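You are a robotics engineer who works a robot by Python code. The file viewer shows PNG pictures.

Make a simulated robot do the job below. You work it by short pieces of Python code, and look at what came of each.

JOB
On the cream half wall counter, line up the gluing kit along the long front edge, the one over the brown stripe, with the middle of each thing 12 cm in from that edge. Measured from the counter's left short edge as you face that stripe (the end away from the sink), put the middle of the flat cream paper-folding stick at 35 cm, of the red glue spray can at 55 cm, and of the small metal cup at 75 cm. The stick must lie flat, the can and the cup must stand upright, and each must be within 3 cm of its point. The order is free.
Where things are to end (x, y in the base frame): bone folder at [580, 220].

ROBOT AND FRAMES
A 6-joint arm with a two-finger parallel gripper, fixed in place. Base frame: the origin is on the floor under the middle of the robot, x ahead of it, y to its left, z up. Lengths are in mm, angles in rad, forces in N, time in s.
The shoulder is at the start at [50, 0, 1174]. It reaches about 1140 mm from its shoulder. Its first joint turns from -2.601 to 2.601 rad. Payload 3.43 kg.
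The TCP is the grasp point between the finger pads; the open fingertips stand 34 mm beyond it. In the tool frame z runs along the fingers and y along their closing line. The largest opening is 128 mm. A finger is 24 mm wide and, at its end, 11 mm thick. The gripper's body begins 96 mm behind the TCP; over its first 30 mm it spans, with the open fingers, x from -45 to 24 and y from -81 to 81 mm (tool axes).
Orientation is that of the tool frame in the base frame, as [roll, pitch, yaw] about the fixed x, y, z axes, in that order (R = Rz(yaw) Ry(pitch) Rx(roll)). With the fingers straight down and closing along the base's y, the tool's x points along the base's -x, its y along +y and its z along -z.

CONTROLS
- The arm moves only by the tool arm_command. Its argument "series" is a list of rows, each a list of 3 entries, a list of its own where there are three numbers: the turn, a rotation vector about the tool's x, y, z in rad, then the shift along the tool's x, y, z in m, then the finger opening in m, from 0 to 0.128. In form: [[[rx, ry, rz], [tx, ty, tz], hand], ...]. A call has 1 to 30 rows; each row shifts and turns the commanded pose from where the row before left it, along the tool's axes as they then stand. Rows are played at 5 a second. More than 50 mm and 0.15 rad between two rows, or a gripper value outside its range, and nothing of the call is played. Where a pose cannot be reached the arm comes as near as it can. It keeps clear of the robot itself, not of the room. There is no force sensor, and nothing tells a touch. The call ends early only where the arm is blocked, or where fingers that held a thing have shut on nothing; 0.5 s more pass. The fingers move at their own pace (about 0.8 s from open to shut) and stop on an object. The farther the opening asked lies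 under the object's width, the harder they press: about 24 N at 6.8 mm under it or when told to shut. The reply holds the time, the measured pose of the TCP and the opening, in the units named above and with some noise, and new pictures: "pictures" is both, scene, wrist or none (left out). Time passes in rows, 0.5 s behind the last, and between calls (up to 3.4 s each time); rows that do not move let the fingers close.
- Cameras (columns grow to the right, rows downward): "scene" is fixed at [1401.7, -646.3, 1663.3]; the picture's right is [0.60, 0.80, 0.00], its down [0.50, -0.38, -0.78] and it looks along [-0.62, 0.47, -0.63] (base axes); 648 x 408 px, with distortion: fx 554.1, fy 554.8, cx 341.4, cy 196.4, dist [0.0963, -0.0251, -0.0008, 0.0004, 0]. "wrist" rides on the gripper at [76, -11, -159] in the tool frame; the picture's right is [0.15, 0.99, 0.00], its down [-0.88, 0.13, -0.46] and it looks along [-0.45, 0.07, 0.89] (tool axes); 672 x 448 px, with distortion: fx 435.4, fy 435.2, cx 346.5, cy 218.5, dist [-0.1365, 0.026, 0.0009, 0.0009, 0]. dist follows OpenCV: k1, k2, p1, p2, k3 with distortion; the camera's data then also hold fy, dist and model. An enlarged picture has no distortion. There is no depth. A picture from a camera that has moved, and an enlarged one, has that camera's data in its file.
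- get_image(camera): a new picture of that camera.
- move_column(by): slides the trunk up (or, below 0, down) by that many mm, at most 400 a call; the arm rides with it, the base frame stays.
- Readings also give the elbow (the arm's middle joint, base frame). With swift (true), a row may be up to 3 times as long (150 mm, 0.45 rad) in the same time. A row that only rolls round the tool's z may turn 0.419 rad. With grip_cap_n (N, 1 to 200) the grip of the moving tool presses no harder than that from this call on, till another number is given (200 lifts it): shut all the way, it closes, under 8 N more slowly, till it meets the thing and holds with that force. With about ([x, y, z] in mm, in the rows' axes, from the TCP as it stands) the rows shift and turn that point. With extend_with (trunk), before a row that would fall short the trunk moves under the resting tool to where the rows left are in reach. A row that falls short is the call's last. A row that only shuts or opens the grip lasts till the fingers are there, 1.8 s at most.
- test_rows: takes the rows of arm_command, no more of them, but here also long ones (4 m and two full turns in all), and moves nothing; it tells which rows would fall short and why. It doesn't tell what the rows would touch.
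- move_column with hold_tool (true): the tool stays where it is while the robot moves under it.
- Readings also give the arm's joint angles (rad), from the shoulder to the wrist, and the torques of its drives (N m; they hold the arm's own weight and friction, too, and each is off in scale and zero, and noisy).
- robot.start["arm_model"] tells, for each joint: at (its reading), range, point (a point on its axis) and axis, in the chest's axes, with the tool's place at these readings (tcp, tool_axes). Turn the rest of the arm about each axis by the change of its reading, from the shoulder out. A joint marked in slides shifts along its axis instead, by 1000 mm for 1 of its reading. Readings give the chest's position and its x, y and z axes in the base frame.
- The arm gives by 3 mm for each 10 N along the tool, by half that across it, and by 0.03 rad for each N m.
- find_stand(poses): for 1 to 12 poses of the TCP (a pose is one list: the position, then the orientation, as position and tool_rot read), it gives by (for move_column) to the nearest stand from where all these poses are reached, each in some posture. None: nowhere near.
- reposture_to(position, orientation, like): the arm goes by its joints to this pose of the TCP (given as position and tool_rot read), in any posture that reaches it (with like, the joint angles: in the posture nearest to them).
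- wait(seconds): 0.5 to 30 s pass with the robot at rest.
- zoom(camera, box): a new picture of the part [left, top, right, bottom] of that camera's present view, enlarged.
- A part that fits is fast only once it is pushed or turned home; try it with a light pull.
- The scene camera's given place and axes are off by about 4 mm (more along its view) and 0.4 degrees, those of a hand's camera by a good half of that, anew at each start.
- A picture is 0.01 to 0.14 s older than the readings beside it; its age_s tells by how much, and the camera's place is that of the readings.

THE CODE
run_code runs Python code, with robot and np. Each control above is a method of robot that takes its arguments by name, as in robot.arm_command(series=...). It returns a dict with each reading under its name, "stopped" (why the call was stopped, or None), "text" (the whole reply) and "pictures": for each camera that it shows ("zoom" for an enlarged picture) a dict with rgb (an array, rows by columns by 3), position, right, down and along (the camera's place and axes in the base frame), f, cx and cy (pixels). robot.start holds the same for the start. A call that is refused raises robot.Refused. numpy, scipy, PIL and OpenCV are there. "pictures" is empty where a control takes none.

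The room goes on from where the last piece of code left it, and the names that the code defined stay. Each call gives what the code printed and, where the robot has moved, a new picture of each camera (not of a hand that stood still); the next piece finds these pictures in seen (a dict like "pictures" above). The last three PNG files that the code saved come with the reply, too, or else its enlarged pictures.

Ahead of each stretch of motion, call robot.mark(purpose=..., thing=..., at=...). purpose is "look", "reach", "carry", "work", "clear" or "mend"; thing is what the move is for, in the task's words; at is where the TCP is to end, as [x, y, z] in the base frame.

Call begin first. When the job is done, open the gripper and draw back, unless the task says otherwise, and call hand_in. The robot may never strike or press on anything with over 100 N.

Request:
begin()

```text
The code runs in /workdir/runs/start0.
t: 0.0
position: [577.3, -367.4, 1012.6]
tool_rot: [-3.141, 0.001, -3.141]
grip_width: 127.8
joint angles: [0.609, 1.702, 0.0, 0.129, 0.0, -1.702, -0.609]
joint torques: [0.13, 14.82, 0.23, 1.48, 0.13, -0.04, 0.19]
elbow: [497.9, -313.5, 1244.6]
trunk travel left (down, up): [-649.0, 61.0]
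chest position: [0.3, -0.1, 1175.0]
chest axes: [[1.0, 0.0004, 0.0001], [-0.0004, 1.0, 0.0], [-0.0001, 0.0, 1.0]]
at 0 s; pictures: scene, wrist
```

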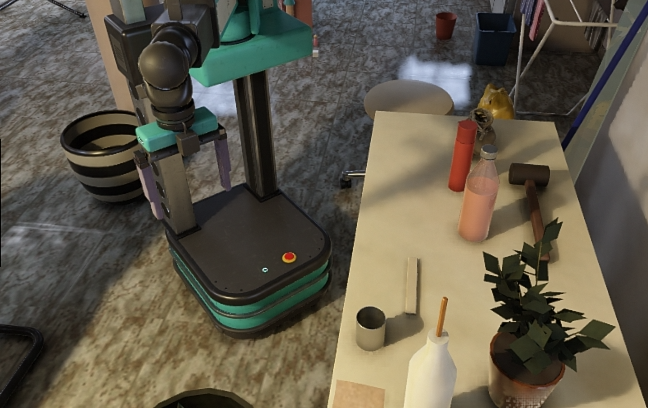

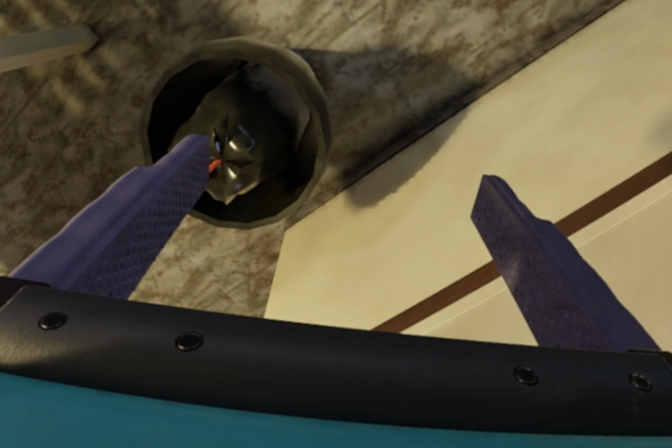

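```python
import json
s=robot.start
for k,v in s.items():
    if k!='pictures': print(k, v)
for c,p in s['pictures'].items():
    print(c,{k:(v if k!='rgb' else v.shape) for k,v in p.items()})
from PIL import Image
im=Image.fromarray(s['pictures']['scene']['rgb']).resize((1296*1,816),Image.LANCZOS); im.save('scene0.png')
```

```text
stopped None
text t: 0.0
position: [577.3, -367.4, 1012.6]
tool_rot: [-3.141, 0.001, -3.141]
grip_width: 127.8
joint angles: [0.609, 1.702, 0.0, 0.129, 0.0, -1.702, -0.609]
joint torques: [0.13, 14.82, 0.23, 1.48, 0.13, -0.04, 0.19]
elbow: [497.9, -313.5, 1244.6]
trunk travel left (down, up): [-649.0, 61.0]
chest position: [0.3, -0.1, 1175.0]
chest axes: [[1.0, 0.0004, 0.0001], [-0.0004, 1.0, 0.0], [-0.0001, 0.0, 1.0]]
t 0.0
position [577.3, -367.4, 1012.6]
tool_rot [-3.141, 0.001, -3.141]
grip_width 127.8
joint angles [0.609, 1.702, 0.0, 0.129, 0.0, -1.702, -0.609]
joint torques [0.13, 14.82, 0.23, 1.48, 0.13, -0.04, 0.19]
elbow [497.9, -313.5, 1244.6]
trunk travel left (down, up) [-649.0, 61.0]
chest position [0.3, -0.1, 1175.0]
chest axes [[1.0, 0.0004, 0.0001], [-0.0004, 1.0, 0.0], [-0.0001, 0.0, 1.0]]
arm_model {'at': [0.60842, 1.70187, 0.0, 0.12863, 0.0, -1.70187, -0.60895], 'range': [[-2.56563, 2.56563], [0.66323, 2.40855], [0.0, 0.0], [0.0, 0.38397], [-2.86234, 2.86234], [-2.00713, 2.00713], [-3.00197, 3.00197]], 'point': [[50.1, 0.0, -129.9], [50.1, 0.0, 0.1], [375.5, -226.7, 52.4], [496.5, -311.0, 71.8], [496.5, -311.0, 71.8], [577.8, -367.6, 84.9], [577.8, -367.6, 19.9]], 'axis': [[-0.0001, 0.0, -1.0], [-0.5716, -0.8205, 0.0001], [0.0, 0.0, 0.0], [0.8135, -0.5667, 0.1306], [0.8135, -0.5667, 0.1306], [-0.5716, -0.8205, 0.0001], [-0.0002, 0.0, -1.0]], 'slides': [False, False, False, True, False, False, False], 'tcp': [577.8, -367.6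, -161.1], 'tool_axes': [[-1.0, -0.0004, 0.0002], [-0.0004, 1.0, 0.0], [-0.0002, 0.0, -1.0]]}
scene {'position': array([1401.7, -646.3, 1663.3]), 'right': array([0.6036, 0.7973, 0.    ]), 'down': array([ 0.4986, -0.3774, -0.7804]), 'along': array([-0.6222,  0.471 , -0.6253]), 'f': 554.1, 'cx': 341.4, 'cy': 196.4, 'fy': 554.8, 'dist': array([ 0.0963, -0.0251, -0.0008,  0.0004,  0.    ]), 'model': 'radial', 'age_s': 0.029, 'rgb': (408, 648, 3)}
wrist {'position': array([ 501.8, -379. , 1172.8]), 'right': array([-1.463e-01,  9.892e-01, -1.000e-04]), 'down': array([0.881 , 0.1304, 0.4548]), 'along': array([ 0.45  ,  0.0664, -0.8905]), 'f': 435.4, 'cx': 346.5, 'cy': 218.5, 'fy': 435.2, 'dist': array([-0.1365,  0.026 ,  0.0009,  0.0009,  0.    ]), 'model': 'radial', 'age_s': 0.029, 'rgb': (448, 672, 3)}
at 0 s; pictures: scene0.png
```

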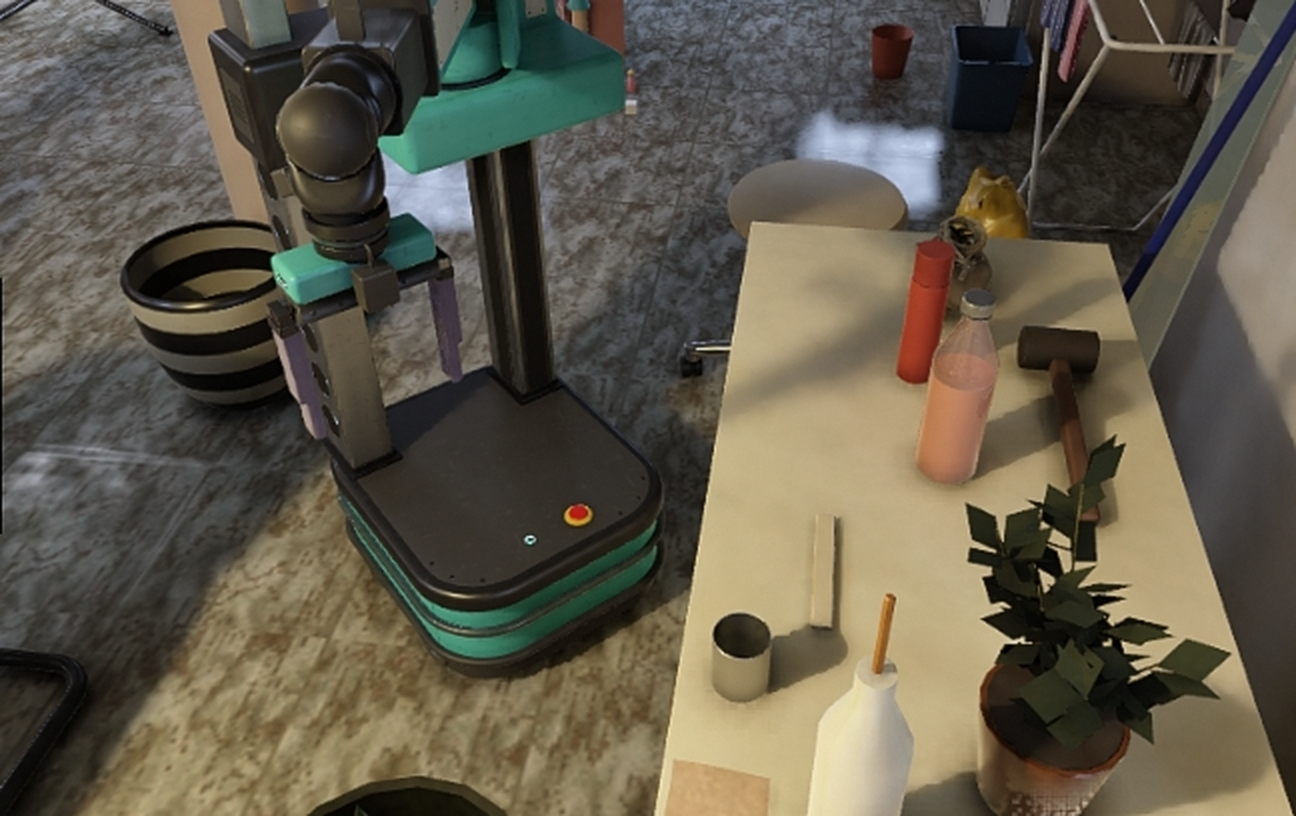

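```python
Z={}
Z['a']=robot.zoom(camera='scene',box=[320,240,480,408])['pictures']['zoom']
Z['b']=robot.zoom(camera='scene',box=[410,90,570,260])['pictures']['zoom']
Z['c']=robot.zoom(camera='scene',box=[350,80,590,200])['pictures']['zoom']
for c,p in Z.items():
    print(c,{k:(v if k!='rgb' else v.shape) for k,v in p.items()})
```

```text
a {'position': array([1401.7, -646.3, 1663.3]), 'right': array([0.6036, 0.7973, 0.    ]), 'down': array([ 0.4986, -0.3774, -0.7804]), 'along': array([-0.6222,  0.471 , -0.6253]), 'f': 1374.8, 'cx': 179.5, 'cy': -107.4, 'age_s': 0.029, 'rgb': (411, 648, 3)}
b {'position': array([1401.7, -646.3, 1663.3]), 'right': array([0.6036, 0.7973, 0.    ]), 'down': array([ 0.4986, -0.3774, -0.7804]), 'along': array([-0.6222,  0.471 , -0.6253]), 'f': 1346.1, 'cx': -32.3, 'cy': 256.7, 'age_s': 0.029, 'rgb': (411, 648, 3)}
c {'position': array([1401.7, -646.3, 1663.3]), 'right': array([0.6036, 0.7973, 0.    ]), 'down': array([ 0.4986, -0.3774, -0.7804]), 'along': array([-0.6222,  0.471 , -0.6253]), 'f': 1523.8, 'cx': -23.5, 'cy': 359.3, 'age_s': 0.029, 'rgb': (411, 648, 3)}
at 0 s; pictures: 002_zoom.png, 003_zoom.png, 004_zoom.png
```

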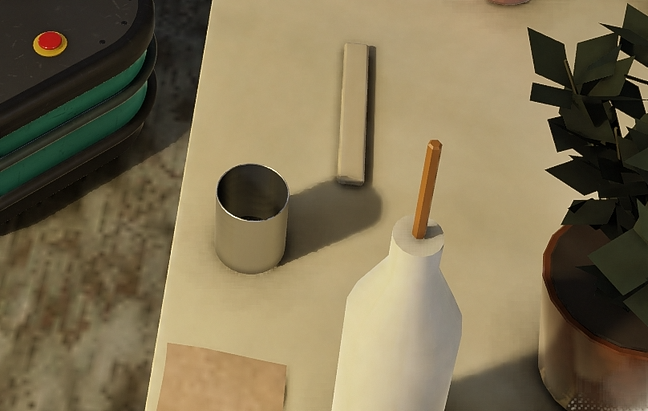

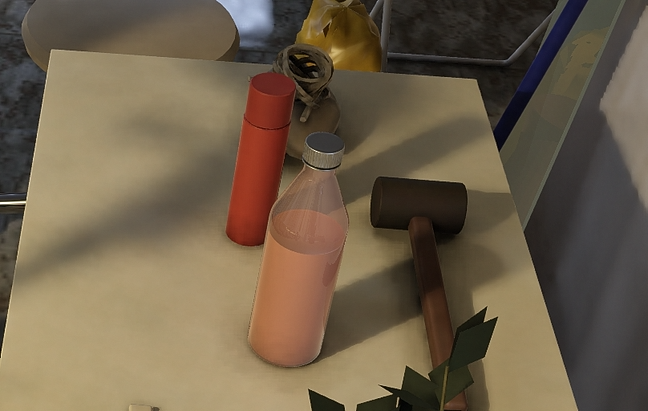

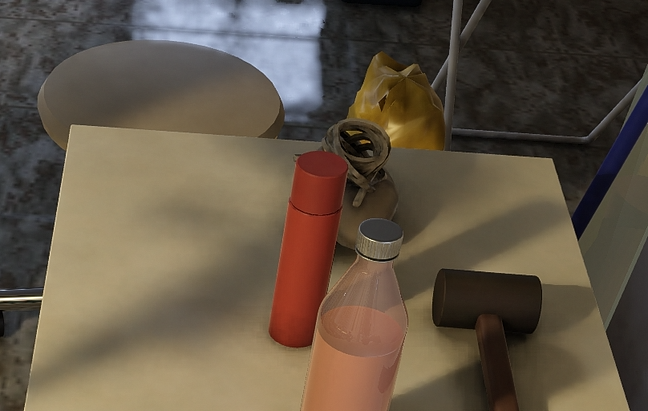

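```python
import cv2
from scipy.spatial.transform import Rotation as Rot
def ray(p,u,v):
    if 'dist' in p:
        K=np.array([[p['f'],0,p['cx']],[0,p.get('fy',p['f']),p['cy']],[0,0,1]])
        x,y=cv2.undistortPointsIter(np.array([[[u,v]]],float),K,np.array(p['dist']),None,None,(3,100,1e-9))[0,0]
    else:
        x=(u-p['cx'])/p['f']; y=(v-p['cy'])/p['f']
    d=x*np.array(p['right'])+y*np.array(p['down'])+np.array(p['along'])
    return np.array(p['position'],float),d/np.linalg.norm(d)
def onz(p,u,v,z):
    o,d=ray(p,u,v); return o+d*(z-o[2])/d[2]
def proj(p,P):
    P=np.atleast_2d(np.array(P,float))-p['position']
    c=np.stack([P@p['right'],P@p['down'],P@p['along']],1)
    K=np.array([[p['f'],0,p['cx']],[0,p.get('fy',p['f']),p['cy']],[0,0,1]])
    return cv2.projectPoints(c,np.zeros(3),np.zeros(3),K,np.array(p.get('dist',np.zeros(5)),float))[0][:,0]
def tri(obs):
    A=np.zeros((3,3));b=np.zeros(3)
    for p,u,v in obs:
        o,d=ray(p,u,v);M=np.eye(3)-np.outer(d,d);A+=M;b+=M@o
    X=np.linalg.solve(A,b)
    return X,[np.linalg.norm(np.cross(X-ray(p,u,v)[0],ray(p,u,v)[1])) for p,u,v in obs]
S0=robot.start['pictures']['scene'];W0=robot.start['pictures']['wrist']
np.set_printoptions(precision=3,suppress=True)
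for z in [750,800,850,880,900,920,950]:
    C=onz(Z['c'],70.5,125,z); B=onz(Z['c'],552,158.5,z); F=onz(Z['a'],146,408,z)
    e=(F-C)/np.linalg.norm(F-C); n=np.array([-e[1],e[0],0])
    print(z,C,B,F,e,np.linalg.norm(B-C),(B-C)@e,C+350*e+120*n)
    print('   ',[((onz(W0,u,v,z)-C)@n).round(1) for u,v in [(425,333),(670,196)]])
print([(onz(W0,u,v,0)) for u,v in [(286,230),(620,3)]])
Image.fromarray(W0['rgb']).resize((1344,896),Image.LANCZOS).save('w0.png')
```

```text
750 [205.855 398.775 750.   ] [597.694 790.354 750.   ] [ 953.951 -337.754  750.   ] [ 0.713 -0.702  0.   ] 553.9604472460769 4.499236950195313 [539.453 238.734 750.   ]
    [np.float64(17.5), np.float64(25.7)]
800 [271.324 341.56  800.   ] [641.711 711.702 800.   ] [ 978.463 -354.646  800.   ] [ 0.713 -0.702  0.   ] 523.6330385498063 4.252919368338726 [604.921 181.52  800.   ]
    [np.float64(-30.7), np.float64(-23.5)]
850 [336.792 284.346 850.   ] [685.727 633.05  850.   ] [1002.976 -371.538  850.   ] [ 0.713 -0.702  0.   ] 493.30562985353583 4.00660178648176 [670.389 124.306 850.   ]
    [np.float64(-79.0), np.float64(-72.7)]
880 [376.073 250.018 880.   ] [712.137 585.859 880.   ] [1017.684 -381.673  880.   ] [ 0.713 -0.702  0.   ] 475.1091846357733 3.8588112373677497 [709.67   89.977 880.   ]
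    [np.float64(-107.9), np.float64(-102.2)]
900 [402.26  227.132 900.   ] [729.744 554.399 900.   ] [1027.489 -388.429  900.   ] [ 0.713 -0.702  0.   ] 462.9782211572652 3.7602842046249867 [735.858  67.091 900.   ]
    [np.float64(-127.2), np.float64(-121.9)]
920 [428.448 204.246 920.   ] [747.35  522.938 920.   ] [1037.294 -395.186  920.   ] [ 0.713 -0.702  0.   ] 450.8472576787571 3.661757171882454 [762.045  44.206 920.   ]
    [np.float64(-146.5), np.float64(-141.6)]
950 [467.729 169.918 950.   ] [773.76  475.747 950.   ] [1052.001 -405.321  950.   ] [ 0.713 -0.702 -0.   ] 432.6508124609946 3.513966622768531 [801.326   9.877 950.   ]
    [np.float64(-175.4), np.float64(-171.1)]
[array([1160.967, -469.815,    0.   ]), array([367.155, 318.676,   0.   ])]
at 0 s; pictures: w0.png
```

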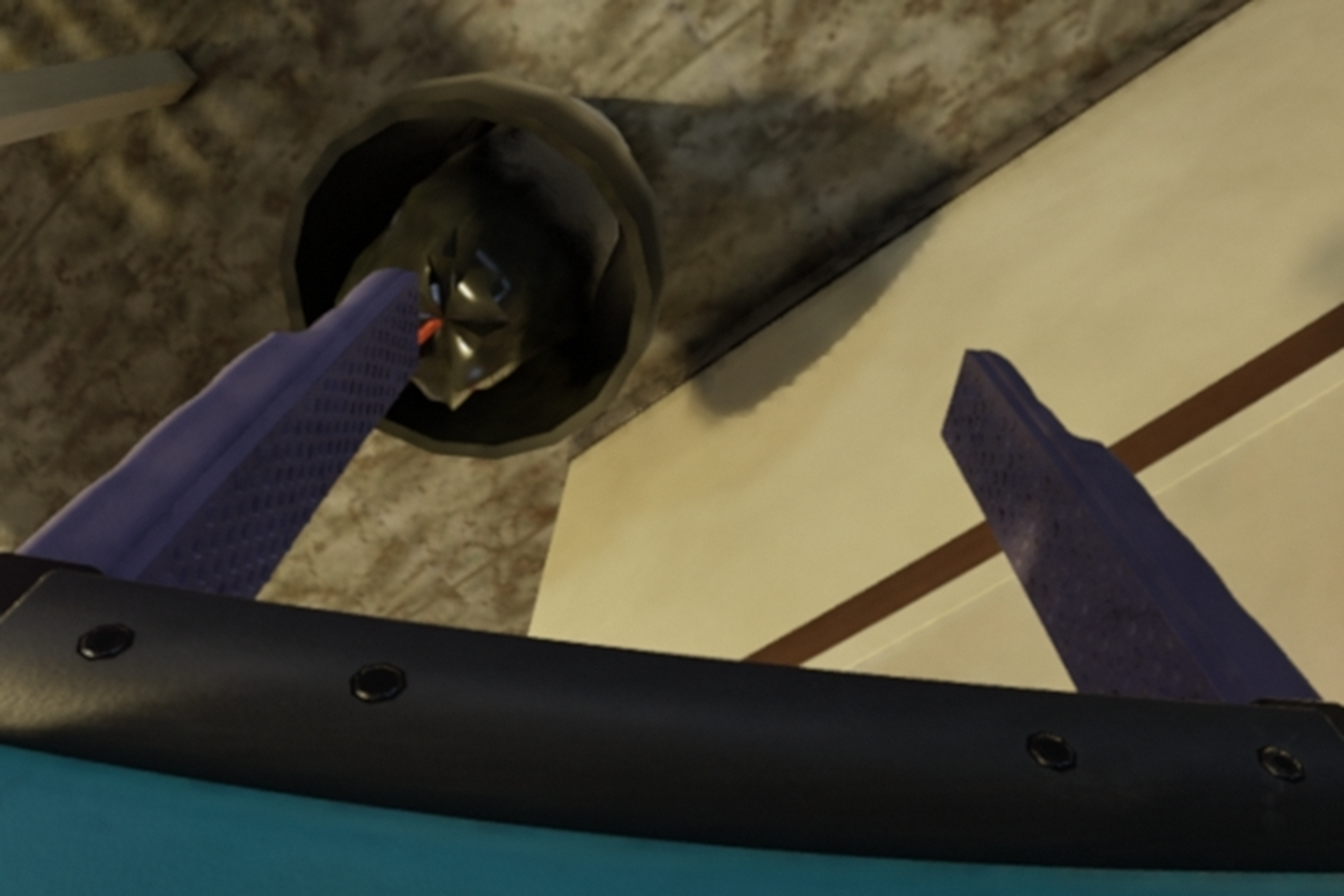

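```python
Z['cup']=robot.zoom(camera='scene',box=[330,290,438,358])['pictures']['zoom']
Z['stick']=robot.zoom(camera='scene',box=[360,250,468,322])['pictures']['zoom']
Z['can']=robot.zoom(camera='scene',box=[420,105,540,200])['pictures']['zoom']
```

```text
at 0 s; pictures: 005_zoom.png, 006_zoom.png, 007_zoom.png
```

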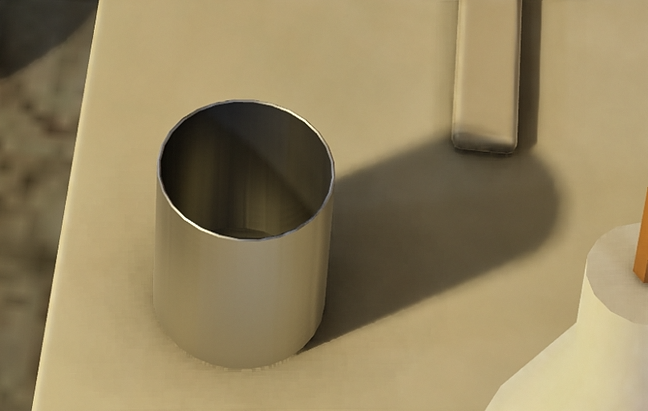

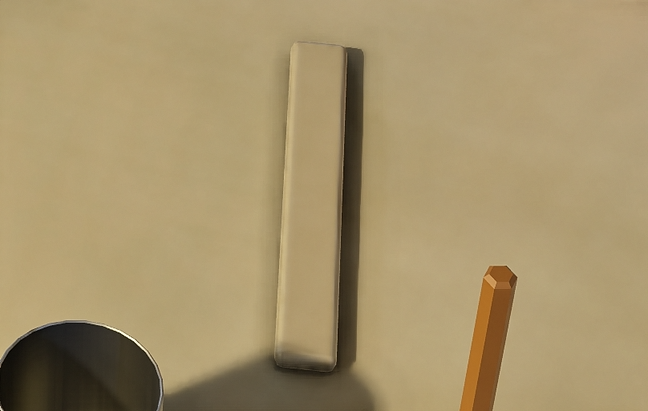

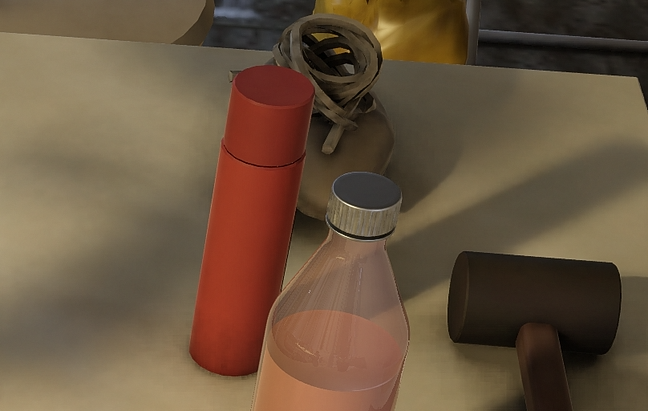

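```python
from scipy.optimize import least_squares
def circ(p,pts,z):
    P=np.array([onz(p,u,v,z)[:2] for u,v in pts])
    r=least_squares(lambda q:np.linalg.norm(P-q[:2],axis=1)-q[2],[*P.mean(0),25]);return r.x
def hgt(p,u,v,xy):
    o,d=ray(p,u,v);t=(np.array(xy[:2])-o[:2])@d[:2]/(d[:2]@d[:2]);return o+t*d
for H in [760,770]:
    C=onz(Z['c'],70.5,125,H); F=onz(Z['a'],146,408,H)
    e=(F-C)/np.linalg.norm(F-C); n=np.array([-e[1],e[0],0])
    loc=lambda P:np.array([(np.array(P[:2])-C[:2])@e[:2],(np.array(P[:2])-C[:2])@n[:2]]).round(1)
    print('H',H,C,[C+s*e+120*n for s in (350,550,750)])
    cb=circ(Z['cup'],[(153,305),(175,345),(205,363),(240,369),(280,361),(308,340),(324,312)],H);print('cup base',cb,loc(cb))
    t=hgt(Z['cup'],246,169,cb);print('top',t, circ(Z['cup'],[(158,170),(246,100),(335,172),(246,240),(180,217),(310,122)],t[2]))
    cb=circ(Z['can'],[(190,350),(200,366),(215,374),(235,376),(255,372)],H);print('can base',cb,loc(cb))
    t=hgt(Z['can'],274,86,cb);print('top',t, circ(Z['can'],[(233,85),(274,66),(315,88),(274,107)],t[2]))
    st=[onz(Z['stick'],u,v,H+7) for u,v in [(291,42),(347,44),(337,364),(275,361)]];print(st,np.mean(st,0),loc(np.mean(st,0)))
    print([np.linalg.norm(st[i]-st[i-1]) for i in range(4)], np.degrees(np.arctan2(*(st[2]+st[3]-st[0]-st[1])[1::-1])))
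    cb=circ(Z['b'],[(248,338),(260,358),(285,367),(310,361),(321,348)],H);print('bottle base',cb,loc(cb),hgt(Z['b'],325,142,cb))
    print('shoe',onz(Z['b'],310,160,H+15),loc(onz(Z['b'],310,160,H+15)),onz(Z['b'],305,60,H+80))
    for h in (150,200,250,300): print('glue bottle',h,onz(Z['a'],418,234,H+h),loc(onz(Z['a'],418,234,H+h)),hgt(Z['a'],434,144,onz(Z['a'],418,234,H+h)))
    print('pad',loc(onz(Z['a'],168,344,H+10)),loc(onz(Z['a'],286,366,H+10)))
    print('pot',loc(onz(S0,527,360,H+120)),onz(S0,527,360,H+120))
```

```text
H 760 [218.949 387.332 760.   ] [array([552.546, 227.291, 760.   ]), array([695.065,  86.976, 760.   ]), array([837.584, -53.339, 760.   ])]
cup base [ 893.565 -192.069   28.252] [887.2  60.4]
top [ 893.919 -191.674  824.905] [ 893.866 -191.558   28.056]
can base [655.486 303.184  22.838] [370.1 246.3]
top [656.536 304.007 950.637] [656.68  303.778  22.594]
[array([777.017,  16.266, 767.   ]), array([791.252,  33.22 , 767.   ]), array([906.838, -80.391, 767.   ]), array([892.462, -97.131, 767.   ])] [841.892 -32.009 767.   ] [738.1 138.2]
[np.float64(161.82287595060538), np.float64(22.137341822888253), np.float64(162.07355157039828), np.float64(22.066189374354693)] -44.496822015639765
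bottle base [801.031 202.576  35.498] [544.4 276.7] [802.076 203.313 999.094]
shoe [614.38  447.392 775.   ] [239.6 320.2] [525.988 522.686 840.   ]
glue bottle 150 [1039.65  -172.119  910.   ] [977.3 177.1] [1039.832 -171.98  1000.468]
glue bottle 200 [1063.681 -203.593  960.   ] [1016.5  171.6] [1063.851 -203.463 1044.463]
glue bottle 250 [1087.712 -235.066 1010.   ] [1055.7  166. ] [1087.87  -234.946 1088.459]
glue bottle 300 [1111.743 -266.54  1060.   ] [1094.9  160.4] [1111.888 -266.429 1132.454]
pad [991.3   9.5] [998.1  97. ]
pot [982.5 322.2] [1145.138  -72.358  880.   ]
H 770 [232.043 375.889 770.   ] [array([565.64 , 215.848, 770.   ]), array([708.159,  75.533, 770.   ]), array([850.678, -64.782, 770.   ])]
cup base [ 899.191 -197.097   27.939] [877.4  59.7]
top [ 899.541 -196.706  834.186] [ 899.488 -196.592   27.746]
can base [663.747 292.672  22.585] [366.  243.6]
top [664.786 293.487 958.527] [664.927 293.26   22.344]
[array([783.986,   8.874, 777.   ]), array([798.062,  25.639, 777.   ]), array([912.359, -86.705, 777.   ]), array([ 898.143, -103.259,  777.   ])] [848.138 -38.863 777.   ] [730.  136.7]
[np.float64(160.0174215720423), np.float64(21.890355971913262), np.float64(160.2653004092872), np.float64(21.819997369731922)] -44.496822015639786
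bottle base [807.68  193.178  35.105] [538.4 273.7] [ 808.714  193.908 1006.447]
shoe [623.243 435.08  785.   ] [237.2 316.6] [536.625 508.487 850.   ]
glue bottle 150 [1044.456 -178.414  920.   ] [967.8 175. ] [1044.636 -178.277 1009.267]
glue bottle 200 [1068.487 -209.887  970.   ] [1007.   169.4] [1068.654 -209.76  1053.262]
glue bottle 250 [1092.518 -241.361 1020.   ] [1046.2  163.8] [1092.673 -241.243 1097.258]
glue bottle 300 [1116.549 -272.834 1070.   ] [1085.4  158.3] [1116.692 -272.725 1141.253]
pad [980.4   9.4] [987.2  95.9]
pot [972.6 318.3] [1148.414  -79.686  890.   ]
at 0 s; pictures: none, as the robot has not moved
```

```python
from scipy.interpolate import CubicSpline, PchipInterpolator
H=766.
C=onz(Z['c'],70.5,125,H); F=onz(Z['a'],146,408,H)
e=(F-C)/np.linalg.norm(F-C); n=np.array([-e[1],e[0],0]); up=np.array([0,0,1.])
def W(s,t,h=0): return np.array([C[0],C[1],H])+s*e+t*n+h*up
def loc(P): d=np.array(P[:2])-C[:2]; return np.array([d@e[:2],d@n[:2]]).round(1)
R0=Rot.from_matrix(np.diag([-1.,1,-1]))
def RY(deg): return Rot.from_euler('z',deg,degrees=True)*R0
cmd={'p':np.array(robot.start['position'],float),'R':Rot.from_euler('xyz',robot.start['tool_rot']),'g':128.}
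def bez(P,u):
    P=[np.array(p,float) for p in P]
    while len(P)>1: P=[a*(1-u)+b*u for a,b in zip(P[:-1],P[1:])]
    return P[0]
def plan(ctrl,R1=None,g1=None,vmax=42,rspan=(0,1),gspan=(0,1),nmin=3):
    """Bezier path from the commanded pose through control points, eased at both ends."""
    R1=R1 if R1 is not None else cmd['R']; g1=cmd['g'] if g1 is None else g1
    P=[cmd['p']]+list(ctrl); us=np.linspace(0,1,400); X=np.array([bez(P,u) for u in us])
    L=np.r_[0,np.cumsum(np.linalg.norm(np.diff(X,axis=0),axis=1))]
    rv=(cmd['R'].inv()*R1).as_rotvec()
    tt=np.linspace(0,1,501); v=np.sin(np.clip(np.minimum(tt/0.3,(1-tt)/0.4),0,1)*np.pi/2); S=np.r_[0,np.cumsum((v[1:]+v[:-1])/2)];S/=S[-1]
    for N in range(nmin,31):
        f=np.interp(np.arange(1,N+1)/N,tt,S)
        ps=np.stack([np.interp(f*L[-1],L,X[:,i]) for i in range(3)],1)
        fr=np.clip((f-rspan[0])/(rspan[1]-rspan[0]),0,1); fg=np.clip((f-gspan[0])/(gspan[1]-gspan[0]),0,1)
        rows=[];p=cmd['p'];R=cmd['R'];poses=[]
        for q,a,b in zip(ps,fr,fg):
            Rn=cmd['R']*Rot.from_rotvec(rv*a)
            rows.append([(R.inv()*Rn).as_rotvec().tolist(),(R.inv().apply(q-p)/1000).tolist(),float(cmd['g']+(g1-cmd['g'])*b)/1000])
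            p,R=q,Rn;poses.append((q,Rn))
        if max(np.linalg.norm(r[1]) for r in rows)*1000<=vmax and max(np.linalg.norm(r[0]) for r in rows)<=0.14: break
    return {'rows':rows,'poses':poses,'g':g1}
def play(pl,pictures='both',**kw):
    r=robot.arm_command(series=pl['rows'],pictures=pictures,**kw)
    cmd['p'],cmd['R']=pl['poses'][-1];cmd['g']=pl['g']
    print(r['text']);print('stopped',r['stopped'],'aim',cmd['p'],'err',np.array(r['position'])-cmd['p'],(cmd['R'].inv()*Rot.from_euler('xyz',r['tool_rot'])).as_rotvec())
    return r
yaw=np.degrees(np.arctan2(e[1],e[0]));print(yaw,loc(cmd['p']))
pl=plan([W(720,-60,245),W(712,80,185)],RY(yaw),90)
print(len(pl['rows']),pl['poses'][-1][0])
print(robot.test_rows(series=pl['rows'])['text'])
eul=lambda R:R.as_euler('xyz').tolist()
print(robot.find_stand(poses=[list(W(*a))+eul(RY(yaw)) for a in [(735,137,35),(350,120,35),(368,245,270),(368,245,120),(550,120,120),(550,120,260),(882,60,45),(750,120,45)]])['text'])
```

```text
-44.553621395023235 [ 774.4 -287. ]
13 [790.298 -62.049 951.   ]
every row is in reach
by: None
at 0 s; pictures: scene, wrist
```

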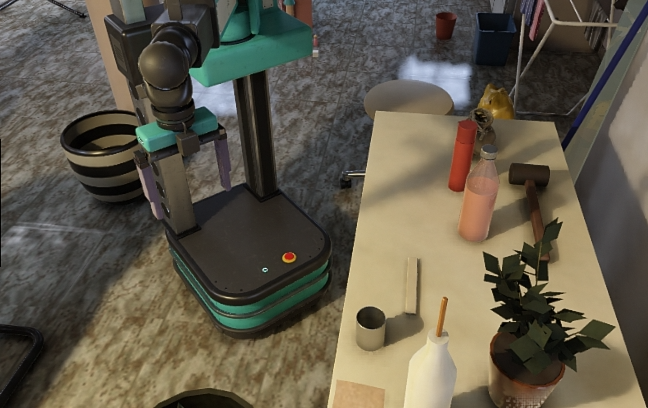

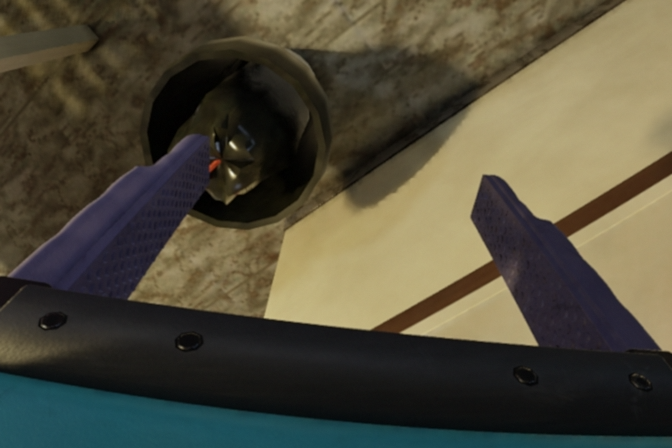

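```python
def row_to(p0,Ra,p1,Rb,g=0.08): return [(Ra.inv()*Rb).as_rotvec().tolist(),(Ra.inv().apply(p1-p0)/1000).tolist(),g]
for a in [(735,137,35),(350,120,35),(368,245,270),(368,245,120),(550,120,120),(550,120,260),(882,60,45),(882,60,130),(750,120,45)]:
    print(a,W(*a),robot.find_stand(poses=[list(W(*a))+eul(RY(yaw))])['text'],'|',robot.test_rows(series=[row_to(cmd['p'],cmd['R'],W(*a),RY(yaw))])['text'])
```

```text
(735, 137, 35) [846.678 -37.567 801.   ] by: -100.0 | every row is in reach
(350, 120, 35) [560.402 220.426 801.   ] by: 0.0 | would fall short: row 1 (row 1: joint 3 at its end (1 is at the shoulder); short by 264.0 mm and 0.332 rad; another posture of the arm reaches the last pose; with extend_with the robot looks for a place from which the rows are in reach)
(368, 245, 270) [ 660.926  296.871 1036.   ] by: 0.0 | every row is in reach
(368, 245, 120) [660.926 296.871 886.   ] by: 0.0 | every row is in reach
(550, 120, 120) [702.921  80.11  886.   ] by: 0.0 | every row is in reach
(550, 120, 260) [ 702.921   80.11  1026.   ] by: 0.0 | every row is in reach
(882, 60, 45) [ 897.408 -195.569  811.   ] by: None | every row is in reach
(882, 60, 130) [ 897.408 -195.569  896.   ] by: None | every row is in reach
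(750, 120, 45) [845.44  -60.205 811.   ] by: -100.0 | every row is in reach
at 0 s; pictures: scene, wrist
```

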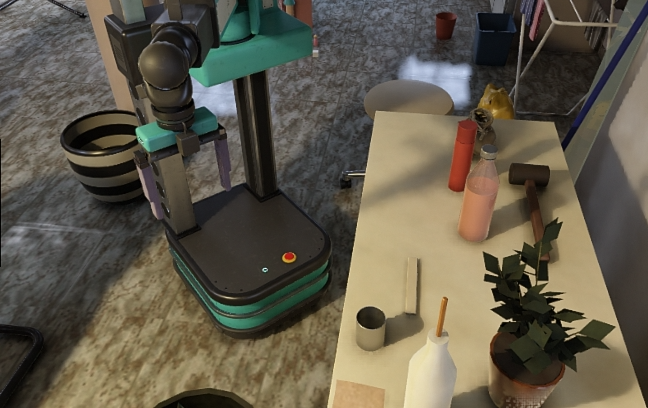

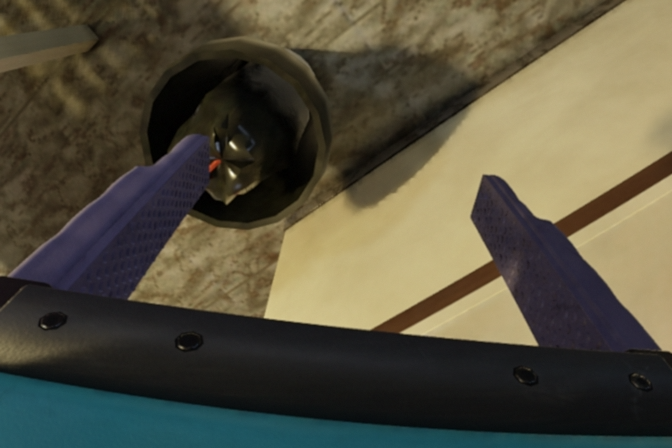

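```python
chain=[(712,80,185),(735,137,35),(735,137,80),(350,120,80),(350,120,35),(350,120,270),(368,245,270),(368,245,120),(550,120,120),(550,120,260),(882,60,130),(882,60,45),(750,120,45)]
rows=[];p,R=cmd['p'],cmd['R']
for a in chain: rows.append(row_to(p,R,W(*a),RY(yaw)));p,R=W(*a),RY(yaw)
t=robot.test_rows(series=rows)['text'];print(t)
if t.startswith('every'):
    robot.mark(purpose='reach',thing='flat cream paper-folding stick',at=W(735,137,36).round().tolist())
    r1=play(pl);W1=r1['pictures']['wrist'];S1=r1['pictures']['scene']
    Image.fromarray(W1['rgb']).resize((1344,896),Image.LANCZOS).save('w1.png')
```

```text
every row is in reach
t: 3.2
position: [791.6, -62.8, 952.7]
tool_rot: [-3.14, -0.002, 2.363]
grip_width: 88.9
joint angles: [0.084, 1.602, 0.0, 0.225, 0.002, -1.604, 0.695]
joint torques: [0.52, 16.87, 0.23, -1.08, 0.15, -0.09, 0.17]
elbow: [693.3, -52.4, 1197.0]
joints allow a turn about the tool's z of: [2.269, -3.665]
trunk travel left (down, up): [-649.0, 61.0]
chest position: [0.3, -0.1, 1175.0]
chest axes: [[1.0, 0.0004, 0.0001], [-0.0004, 1.0, 0.0], [-0.0001, 0.0, 1.0]]
stopped None aim [790.298 -62.049 951.   ] err [ 1.302 -0.751  1.7  ] [0.002 0.002 0.001]
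at 3 s; pictures: scene, wrist, w1.png
```

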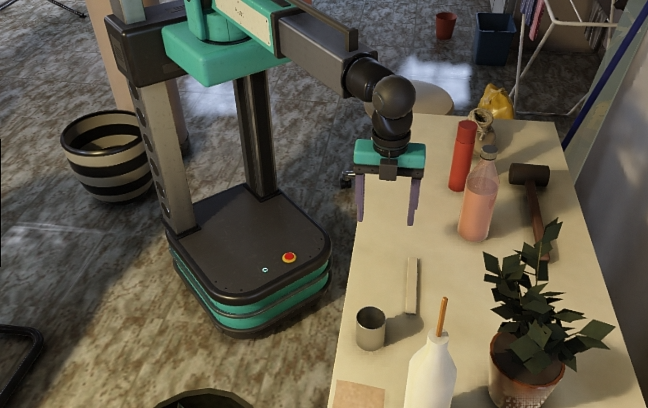

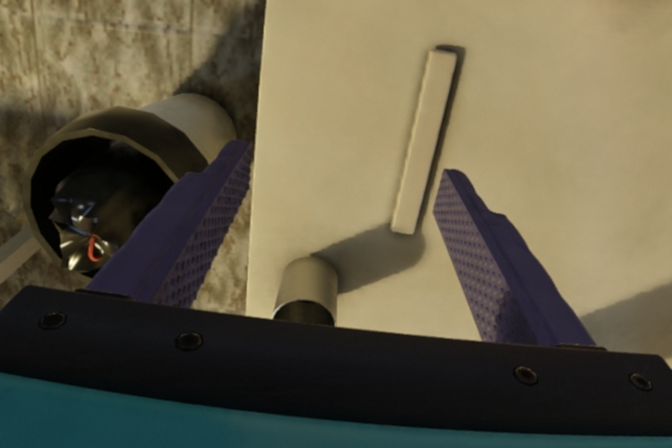

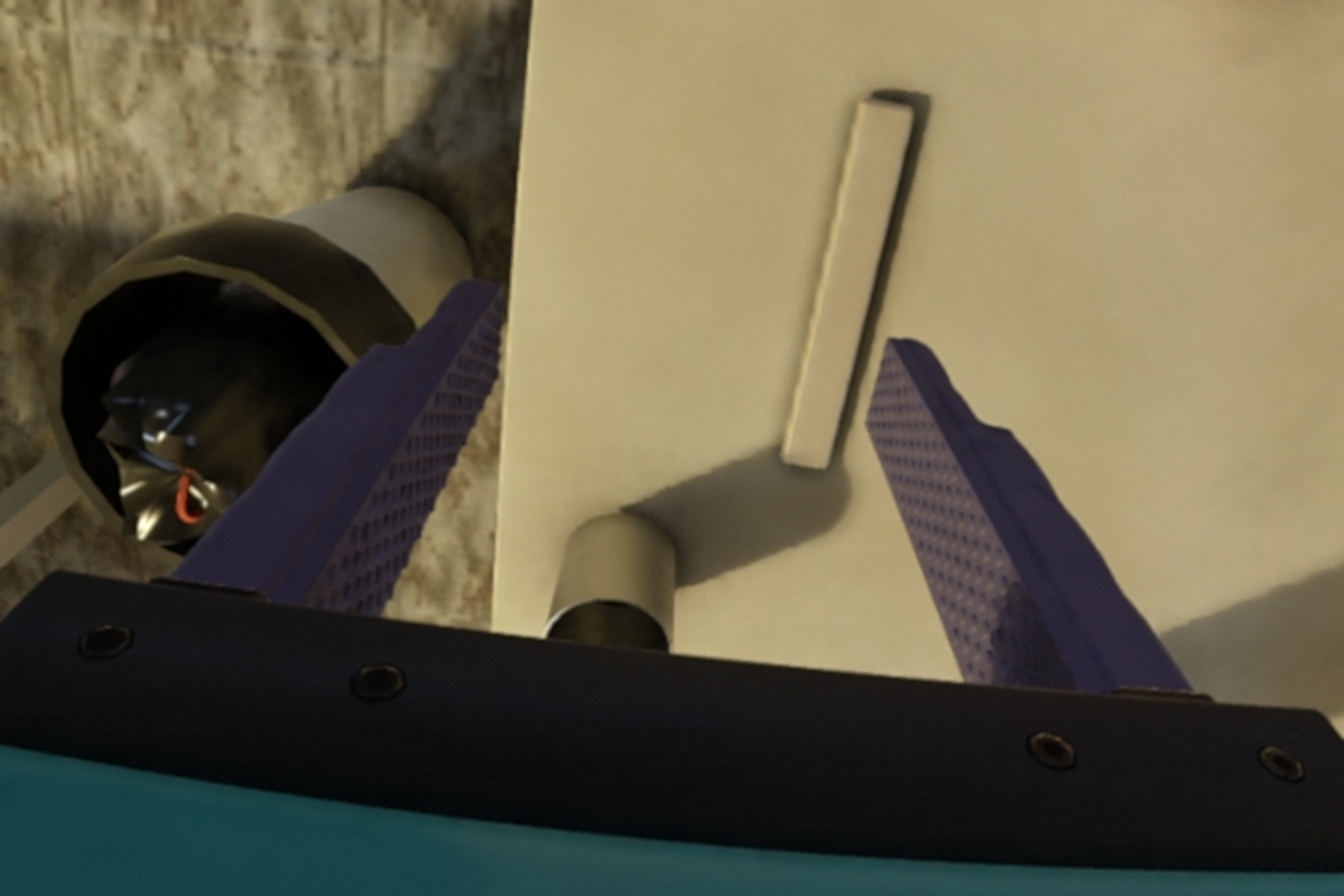

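```python
rr=robot.get_image(camera='wrist');W1=rr['pictures']['wrist'];print(rr['text'],W1['position'])
Z['w1']=robot.zoom(camera='wrist',box=[300,30,560,250])['pictures']['zoom']
Z['g1']=robot.zoom(camera='scene',box=[330,130,450,235])['pictures']['zoom']
print({k:v for k,v in Z['w1'].items() if k!='rgb'})
```

```text
taken [ 728.4  -17.  1109.3]
{'position': array([ 728.4,  -17. , 1109.3]), 'right': array([0.59 , 0.807, 0.001]), 'down': array([ 0.72 , -0.526,  0.453]), 'along': array([ 0.366, -0.267, -0.892]), 'f': 836.2, 'cx': 164.1, 'cy': 385.6, 'age_s': 0.015}
at 3 s; pictures: 034_zoom.png, 035_zoom.png
```

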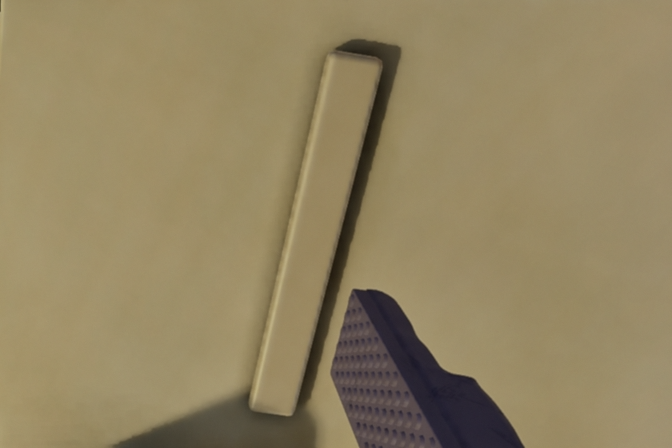

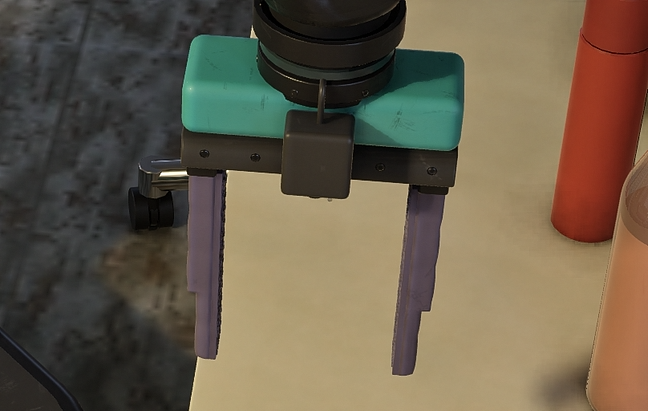

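```python
sc=[(291,43),(347,45),(337,364),(275,361)]; wc=[(328,53),(383,58),(294,416),(250,410)]
X=[]
for a,b in zip(sc,wc):
    x,res=tri([(Z['stick'],*a),(Z['w1'],*b)]);X.append(x);print(x,res)
print(np.mean(X,0),[np.linalg.norm(X[i]-X[i-1]) for i in range(4)])
for z in (760,765,770,775,780):
    a=[onz(Z['stick'],*q,z) for q in sc];b=[onz(Z['w1'],*q,z) for q in wc]
    print(z,np.linalg.norm(a[0]+a[1]-a[2]-a[3])/2,np.linalg.norm(b[0]+b[1]-b[2]-b[3])/2,loc(np.mean(a,0)),loc(np.mean(b,0)),np.degrees(np.arctan2(*(b[2]+b[3]-b[0]-b[1])[1::-1])))
for z in (750,755,760,765,770):
    print(z,[loc(onz(W1,u,v,z)) for u,v in [(265.5,2),(255,130),(246,310)]],[loc(onz(W0,u,v,z)) for u,v in [(425,333),(500,291),(580,246),(668,194)]])
Rm=Rot.from_euler('xyz',r1['tool_rot']);p=np.array(r1['position'])
print(proj(Z['g1'],[p+Rm.apply([x,y,34]) for x,y in [(-12,-44.5),(-12,-55.5),(-12,44.5),(-12,55.5)]]))
print(proj(Z['g1'],[p+Rm.apply([x,y,-96]) for x,y in [(-24,-81),(-24,81)]]))
print(loc([580,220]))
```

```text
[786.495  11.369 777.649] [np.float64(3.6146518596014077), np.float64(3.6146518596013113)]
[800.366  27.334 778.102] [np.float64(2.9664256865203904), np.float64(2.966425686520308)]
[911.816 -81.13  773.029] [np.float64(3.3932254629589913), np.float64(3.3932254629589353)]
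[897.401 -96.517 771.816] [np.float64(4.128927617529548), np.float64(4.128927617529696)]
[849.02  -34.736 775.149] [np.float64(154.83425599022252), np.float64(21.153716288246528), np.float64(155.59961311697364), np.float64(21.11990555902556)]
760 162.64806392799085 160.80084167366533 [721.5 138. ] [738.2 147.7] -44.487177375014184
765 161.7477646701142 158.4990832758172 [726.1 137.7] [736.7 146.5] -44.48717737501416
770 160.8474654122375 156.1973248779692 [730.7 137.5] [735.2 145.4] -44.48717737501416
775 159.9471661543609 153.89556648012118 [735.4 137.2] [733.8 144.3] -44.48717737501416
780 159.0468668964843 151.59380808227303 [740. 137.] [732.3 143.1] -44.48717737501417
750 [array([642. ,   7.1]), array([744.5,   6.4]), array([938.7,   6.7])] [array([877.9,  15.8]), array([769.4,  15.8]), array([661.9,  18. ]), array([546.5,  19.9])]
755 [array([642.,   8.]), array([743. ,   7.2]), array([934.5,   7.5])] [array([876.1,  11.5]), array([768.9,  11.5]), array([662.7,  13.6]), array([548.7,  15.6])]
760 [array([641.9,   8.8]), array([741.5,   8.1]), array([930.3,   8.4])] [array([874.3,   7.2]), array([768.4,   7.2]), array([663.5,   9.3]), array([550.8,  11.2])]
765 [array([641.8,   9.7]), array([740.,   9.]), array([926.1,   9.3])] [array([872.6,   2.9]), array([768. ,   2.9]), array([664.3,   5. ]), array([553. ,   6.9])]
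770 [array([641.7,  10.6]), array([738.5,   9.8]), array([921.9,  10.1])] [array([870.8,  -1.4]), array([767.5,  -1.4]), array([665. ,   0.7]), array([555.2,   2.5])]
[[234.028 377.191]
 [212.701 375.303]
 [408.149 392.604]
 [429.866 394.526]]
[[163.065 182.519]
 [508.446 210.056]]
[364.3 133.4]
at 3 s; pictures: none, as the robot has not moved
```

```python
obs=[(216,359),(196,357),(392,373),(413,375)]
tp=[p+Rm.apply([x,y,34]) for x,y in [(-12,-44.5),(-12,-55.5),(-12,44.5),(-12,55.5)]]
d0=np.mean([ray(Z['g1'],*q)[1] for q in obs],0);d0/=np.linalg.norm(d0)
d1=np.mean(tp,0)-S0['position'];d1/=np.linalg.norm(d1)
Rs=Rot.from_rotvec(np.cross(d0,d1));print(np.degrees(Rs.magnitude()))
def fix(p):
    q=dict(p)
    for k in ('right','down','along'): q[k]=Rs.apply(p[k])
    return q
X=[]
for a,b in zip(sc,wc):
    x,res=tri([(fix(Z['stick']),*a),(Z['w1'],*b)]);X.append(x);print(x,res)
print(np.mean(X,0),loc(np.mean(X,0)))
for z in (750,755,760,765):
    print(z,loc(onz(fix(Z['c']),70.5,125,z)),loc(onz(fix(Z['a']),146,408,z)))
# wrist cam against fingertips
print(proj(Z['w1'],[p+Rm.apply([x,y,34]) for x,y in [(12,44.5),(-12,44.5),(12,55.5)]]))
print(Rm.inv().apply(W1['position']-p),Rm.inv().apply(r1['pictures']['wrist']['position']-p), r1['pictures']['wrist']['position'])
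print({k:v for k,v in rr.items() if k!='pictures'})
```

```text
0.6620628316281304
[791.727  16.068 762.573] [np.float64(0.43234681809388226), np.float64(0.4323468180938193)]
[805.986  32.56  762.743] [np.float64(0.6910385235051318), np.float64(0.6910385235049479)]
[919.791 -80.122 763.17 ] [np.float64(0.3120439574051906), np.float64(0.31204395740542196)]
[905.042 -95.732 762.086] [np.float64(0.15532336455490928), np.float64(0.15532336455501547)]
[855.637 -31.807 762.643] [737.3 147.4]
750 [ 1.2 14.5] [1031.5    7.3]
755 [ 9.8 14.9] [1034.4    7.7]
760 [18.3 15.3] [1037.2    8.2]
765 [26.8 15.8] [1040.1    8.7]
[[353.386 297.029]
 [330.031 384.262]
 [397.359 303.232]]
[  77.47   -12.028 -156.426] [  77.47   -12.028 -156.426] [ 728.4  -17.  1109.3]
{'stopped': None, 'text': 'taken', 'taken': ''}
at 3 s; pictures: none, as the robot has not moved
```

```python
stick=np.array([855.6,-31.8,0])
robot.mark(purpose='reach',thing='flat cream paper-folding stick',at=[856,-32,791])
pl=plan([stick+up*910,stick+up*830],None,52)
r2=play(pl);W2=r2['pictures']['wrist']
Z['w2']=robot.zoom(camera='wrist',box=[170,10,560,300])['pictures']['zoom']
Z['g2']=robot.zoom(camera='scene',box=[355,235,475,325])['pictures']['zoom']
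print(W2['position'],Z['w2']['position'])
```

```text
t: 4.7
position: [855.6, -33.0, 831.9]
tool_rot: [-3.14, 0.0, 2.363]
grip_width: 52.0
joint angles: [0.042, 1.45, 0.0, 0.293, 0.002, -1.45, 0.737]
joint torques: [0.18, 18.38, 0.16, -4.86, 0.24, 0.06, 0.15]
elbow: [757.7, -29.0, 1089.3]
joints allow a turn about the tool's z of: [2.269, -3.665]
trunk travel left (down, up): [-649.0, 61.0]
chest position: [0.3, -0.1, 1175.0]
chest axes: [[1.0, 0.0004, 0.0001], [-0.0004, 1.0, 0.0], [-0.0001, 0.0, 1.0]]
stopped None aim [855.6 -31.8 830. ] err [ 0.  -1.2  1.9] [0.002 0.    0.001]
[793.7  11.7 988.8] [793.7  11.7 988.8]
at 5 s; pictures: scene, wrist, 037_zoom.png, 038_zoom.png
```

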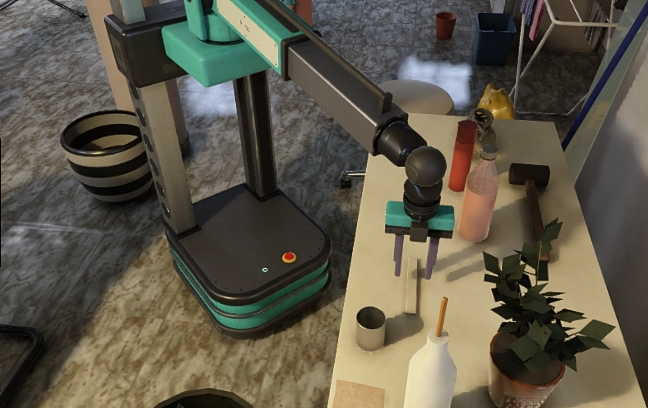

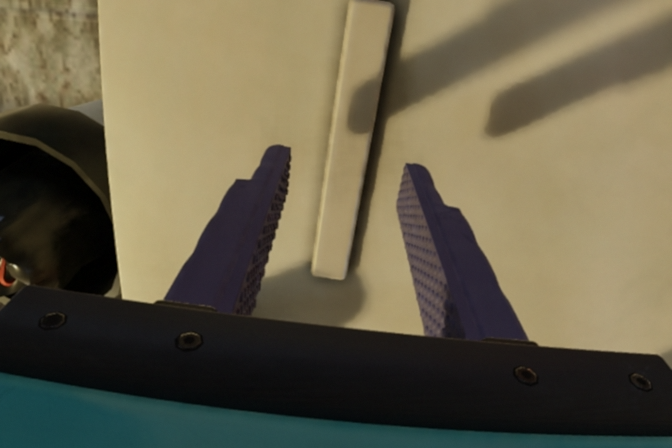

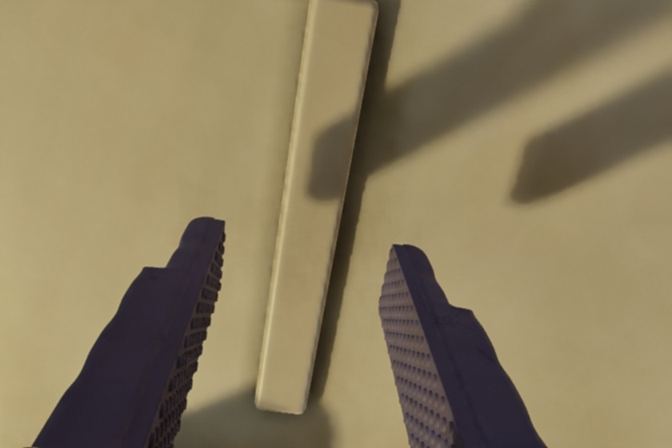

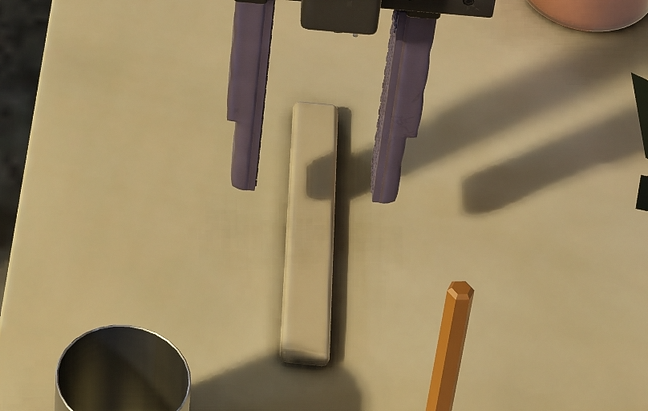

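```python
w2c=[(W2,350,-1),(Z['w2'],379,1),(Z['w2'],305,414),(Z['w2'],256,408)]
X=[]
for a,b,c in zip(sc,wc,w2c):
    x,res=tri([(Z['w1'],*b),c]);x3,res3=tri([(fix(Z['stick']),*a),(Z['w1'],*b),c]);X.append(x3);print(x,np.round(res,1),x3,np.round(res3,1))
print(np.mean(X,0))
for z in (745,750,755,760,765):
    print(z,[loc(onz(W1,u,v,z)) for u,v in [(265.5,2),(255,130),(246,310)]],[loc(onz(W2,u,v,z)) for u,v in [(98.5,2),(103,120),(121,295)]], np.linalg.norm(onz(*w2c[1],z)-onz(*w2c[2],z)))
# shadow of the fingertip on the counter, seen by both cameras
print(tri([(Z['w2'],513,201),(fix(Z['g2']),465,211)]))
p=np.array(r2['position']);Rm=Rot.from_euler('xyz',r2['tool_rot'])
print(proj(fix(Z['g2']),[cmd['p']+Rm.apply([x,y,34]) for x,y in [(-12,-26),(-12,-37),(-12,26),(-12,37)]]))
print(proj(Z['w2'],[cmd['p']+Rm.apply([x,y,34]) for x,y in [(12,-26),(12,26),(-12,26)]]))
tip=cmd['p']+Rm.apply([-12,26,34]);print(tip,loc(tip),loc(onz(Z['w2'],513,201,755)))
print('stick shadow',loc(onz(fix(Z['g2']),335,240,762)),loc(onz(fix(Z['g2']),349,240,755)))
```

```text
[792.395  15.392 759.008] [0.7 0.7] [792.181  15.401 763.255] [0.6 0.9 0.9]
[807.251  32.144 756.295] [0.8 0.8] [806.489  31.711 763.535] [0.9 1.1 1.1]
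[917.8   -79.527 767.853] [0.7 0.7] [920.1   -80.56  763.974] [0.3 0.9 0.8]
[903.471 -94.578 767.165] [0.8 0.8] [905.504 -96.137 762.996] [0.3 1.  1. ]
[856.068 -32.396 763.44 ]
745 [array([642.1,   6.3]), array([746. ,   5.5]), array([942.9,   5.8])] [array([675.9,   2.4]), array([741.9,   1.4]), array([870.8,   1.2])] 173.09421384597007
750 [array([642. ,   7.1]), array([744.5,   6.4]), array([938.7,   6.7])] [array([675.6,   5.2]), array([740.3,   4.1]), array([866.6,   3.9])] 169.54429149474015
755 [array([642.,   8.]), array([743. ,   7.2]), array([934.5,   7.5])] [array([675.4,   7.9]), array([738.7,   6.9]), array([862.3,   6.7])] 165.99436914351023
760 [array([641.9,   8.8]), array([741.5,   8.1]), array([930.3,   8.4])] [array([675.1,  10.6]), array([737. ,   9.6]), array([858. ,   9.4])] 162.4444467922803
765 [array([641.8,   9.7]), array([740.,   9.]), array([926.1,   9.3])] [array([674.8,  13.3]), array([735.4,  12.3]), array([853.7,  12.1])] 158.89452444105044
(array([891.858,  35.189, 759.169]), [np.float64(0.04680089418129634), np.float64(0.04680089418132966)])
[[258.189 189.561]
 [234.198 187.25 ]
 [372.17  200.542]
 [396.402 202.876]]
[[233.257 216.452]
 [395.276 239.706]
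 [380.199 306.772]]
[882.364 -21.756 795.959] [749.3 173.3] [717.1 222.1]
stick shadow [744.8 159.4] [737.7 166.4]
at 5 s; pictures: none, as the robot has not moved
```

```python
stick=np.array([856,-32.3,0])
pl=plan([stick+up*791.5],None,40,vmax=16)
r3=play(pl,pictures='none')
Z['g3']=robot.zoom(camera='scene',box=[360,250,468,322])['pictures']['zoom']
Z['w3']=robot.zoom(camera='wrist',box=[250,100,450,240])['pictures']['zoom']
```

```text
t: 6.2
position: [855.4, -32.4, 794.0]
tool_rot: [-3.14, 0.0, 2.363]
grip_width: 39.2
joint angles: [0.04, 1.405, 0.0, 0.298, 0.0, -1.405, 0.738]
joint torques: [0.09, 15.58, 0.19, -5.1, 0.19, 0.1, 0.2]
elbow: [758.8, -28.8, 1056.3]
joints allow a turn about the tool's z of: [2.269, -3.665]
trunk travel left (down, up): [-649.0, 61.0]
chest position: [-0.1, -0.1, 1175.0]
chest axes: [[1.0, 0.0003, 0.0005], [-0.0003, 1.0, 0.0], [-0.0005, 0.0, 1.0]]
stopped None aim [856.  -32.3 791.5] err [-0.6 -0.1  2.5] [0.002 0.    0.001]
at 6 s; pictures: scene, wrist, 041_zoom.png, 042_zoom.png
```

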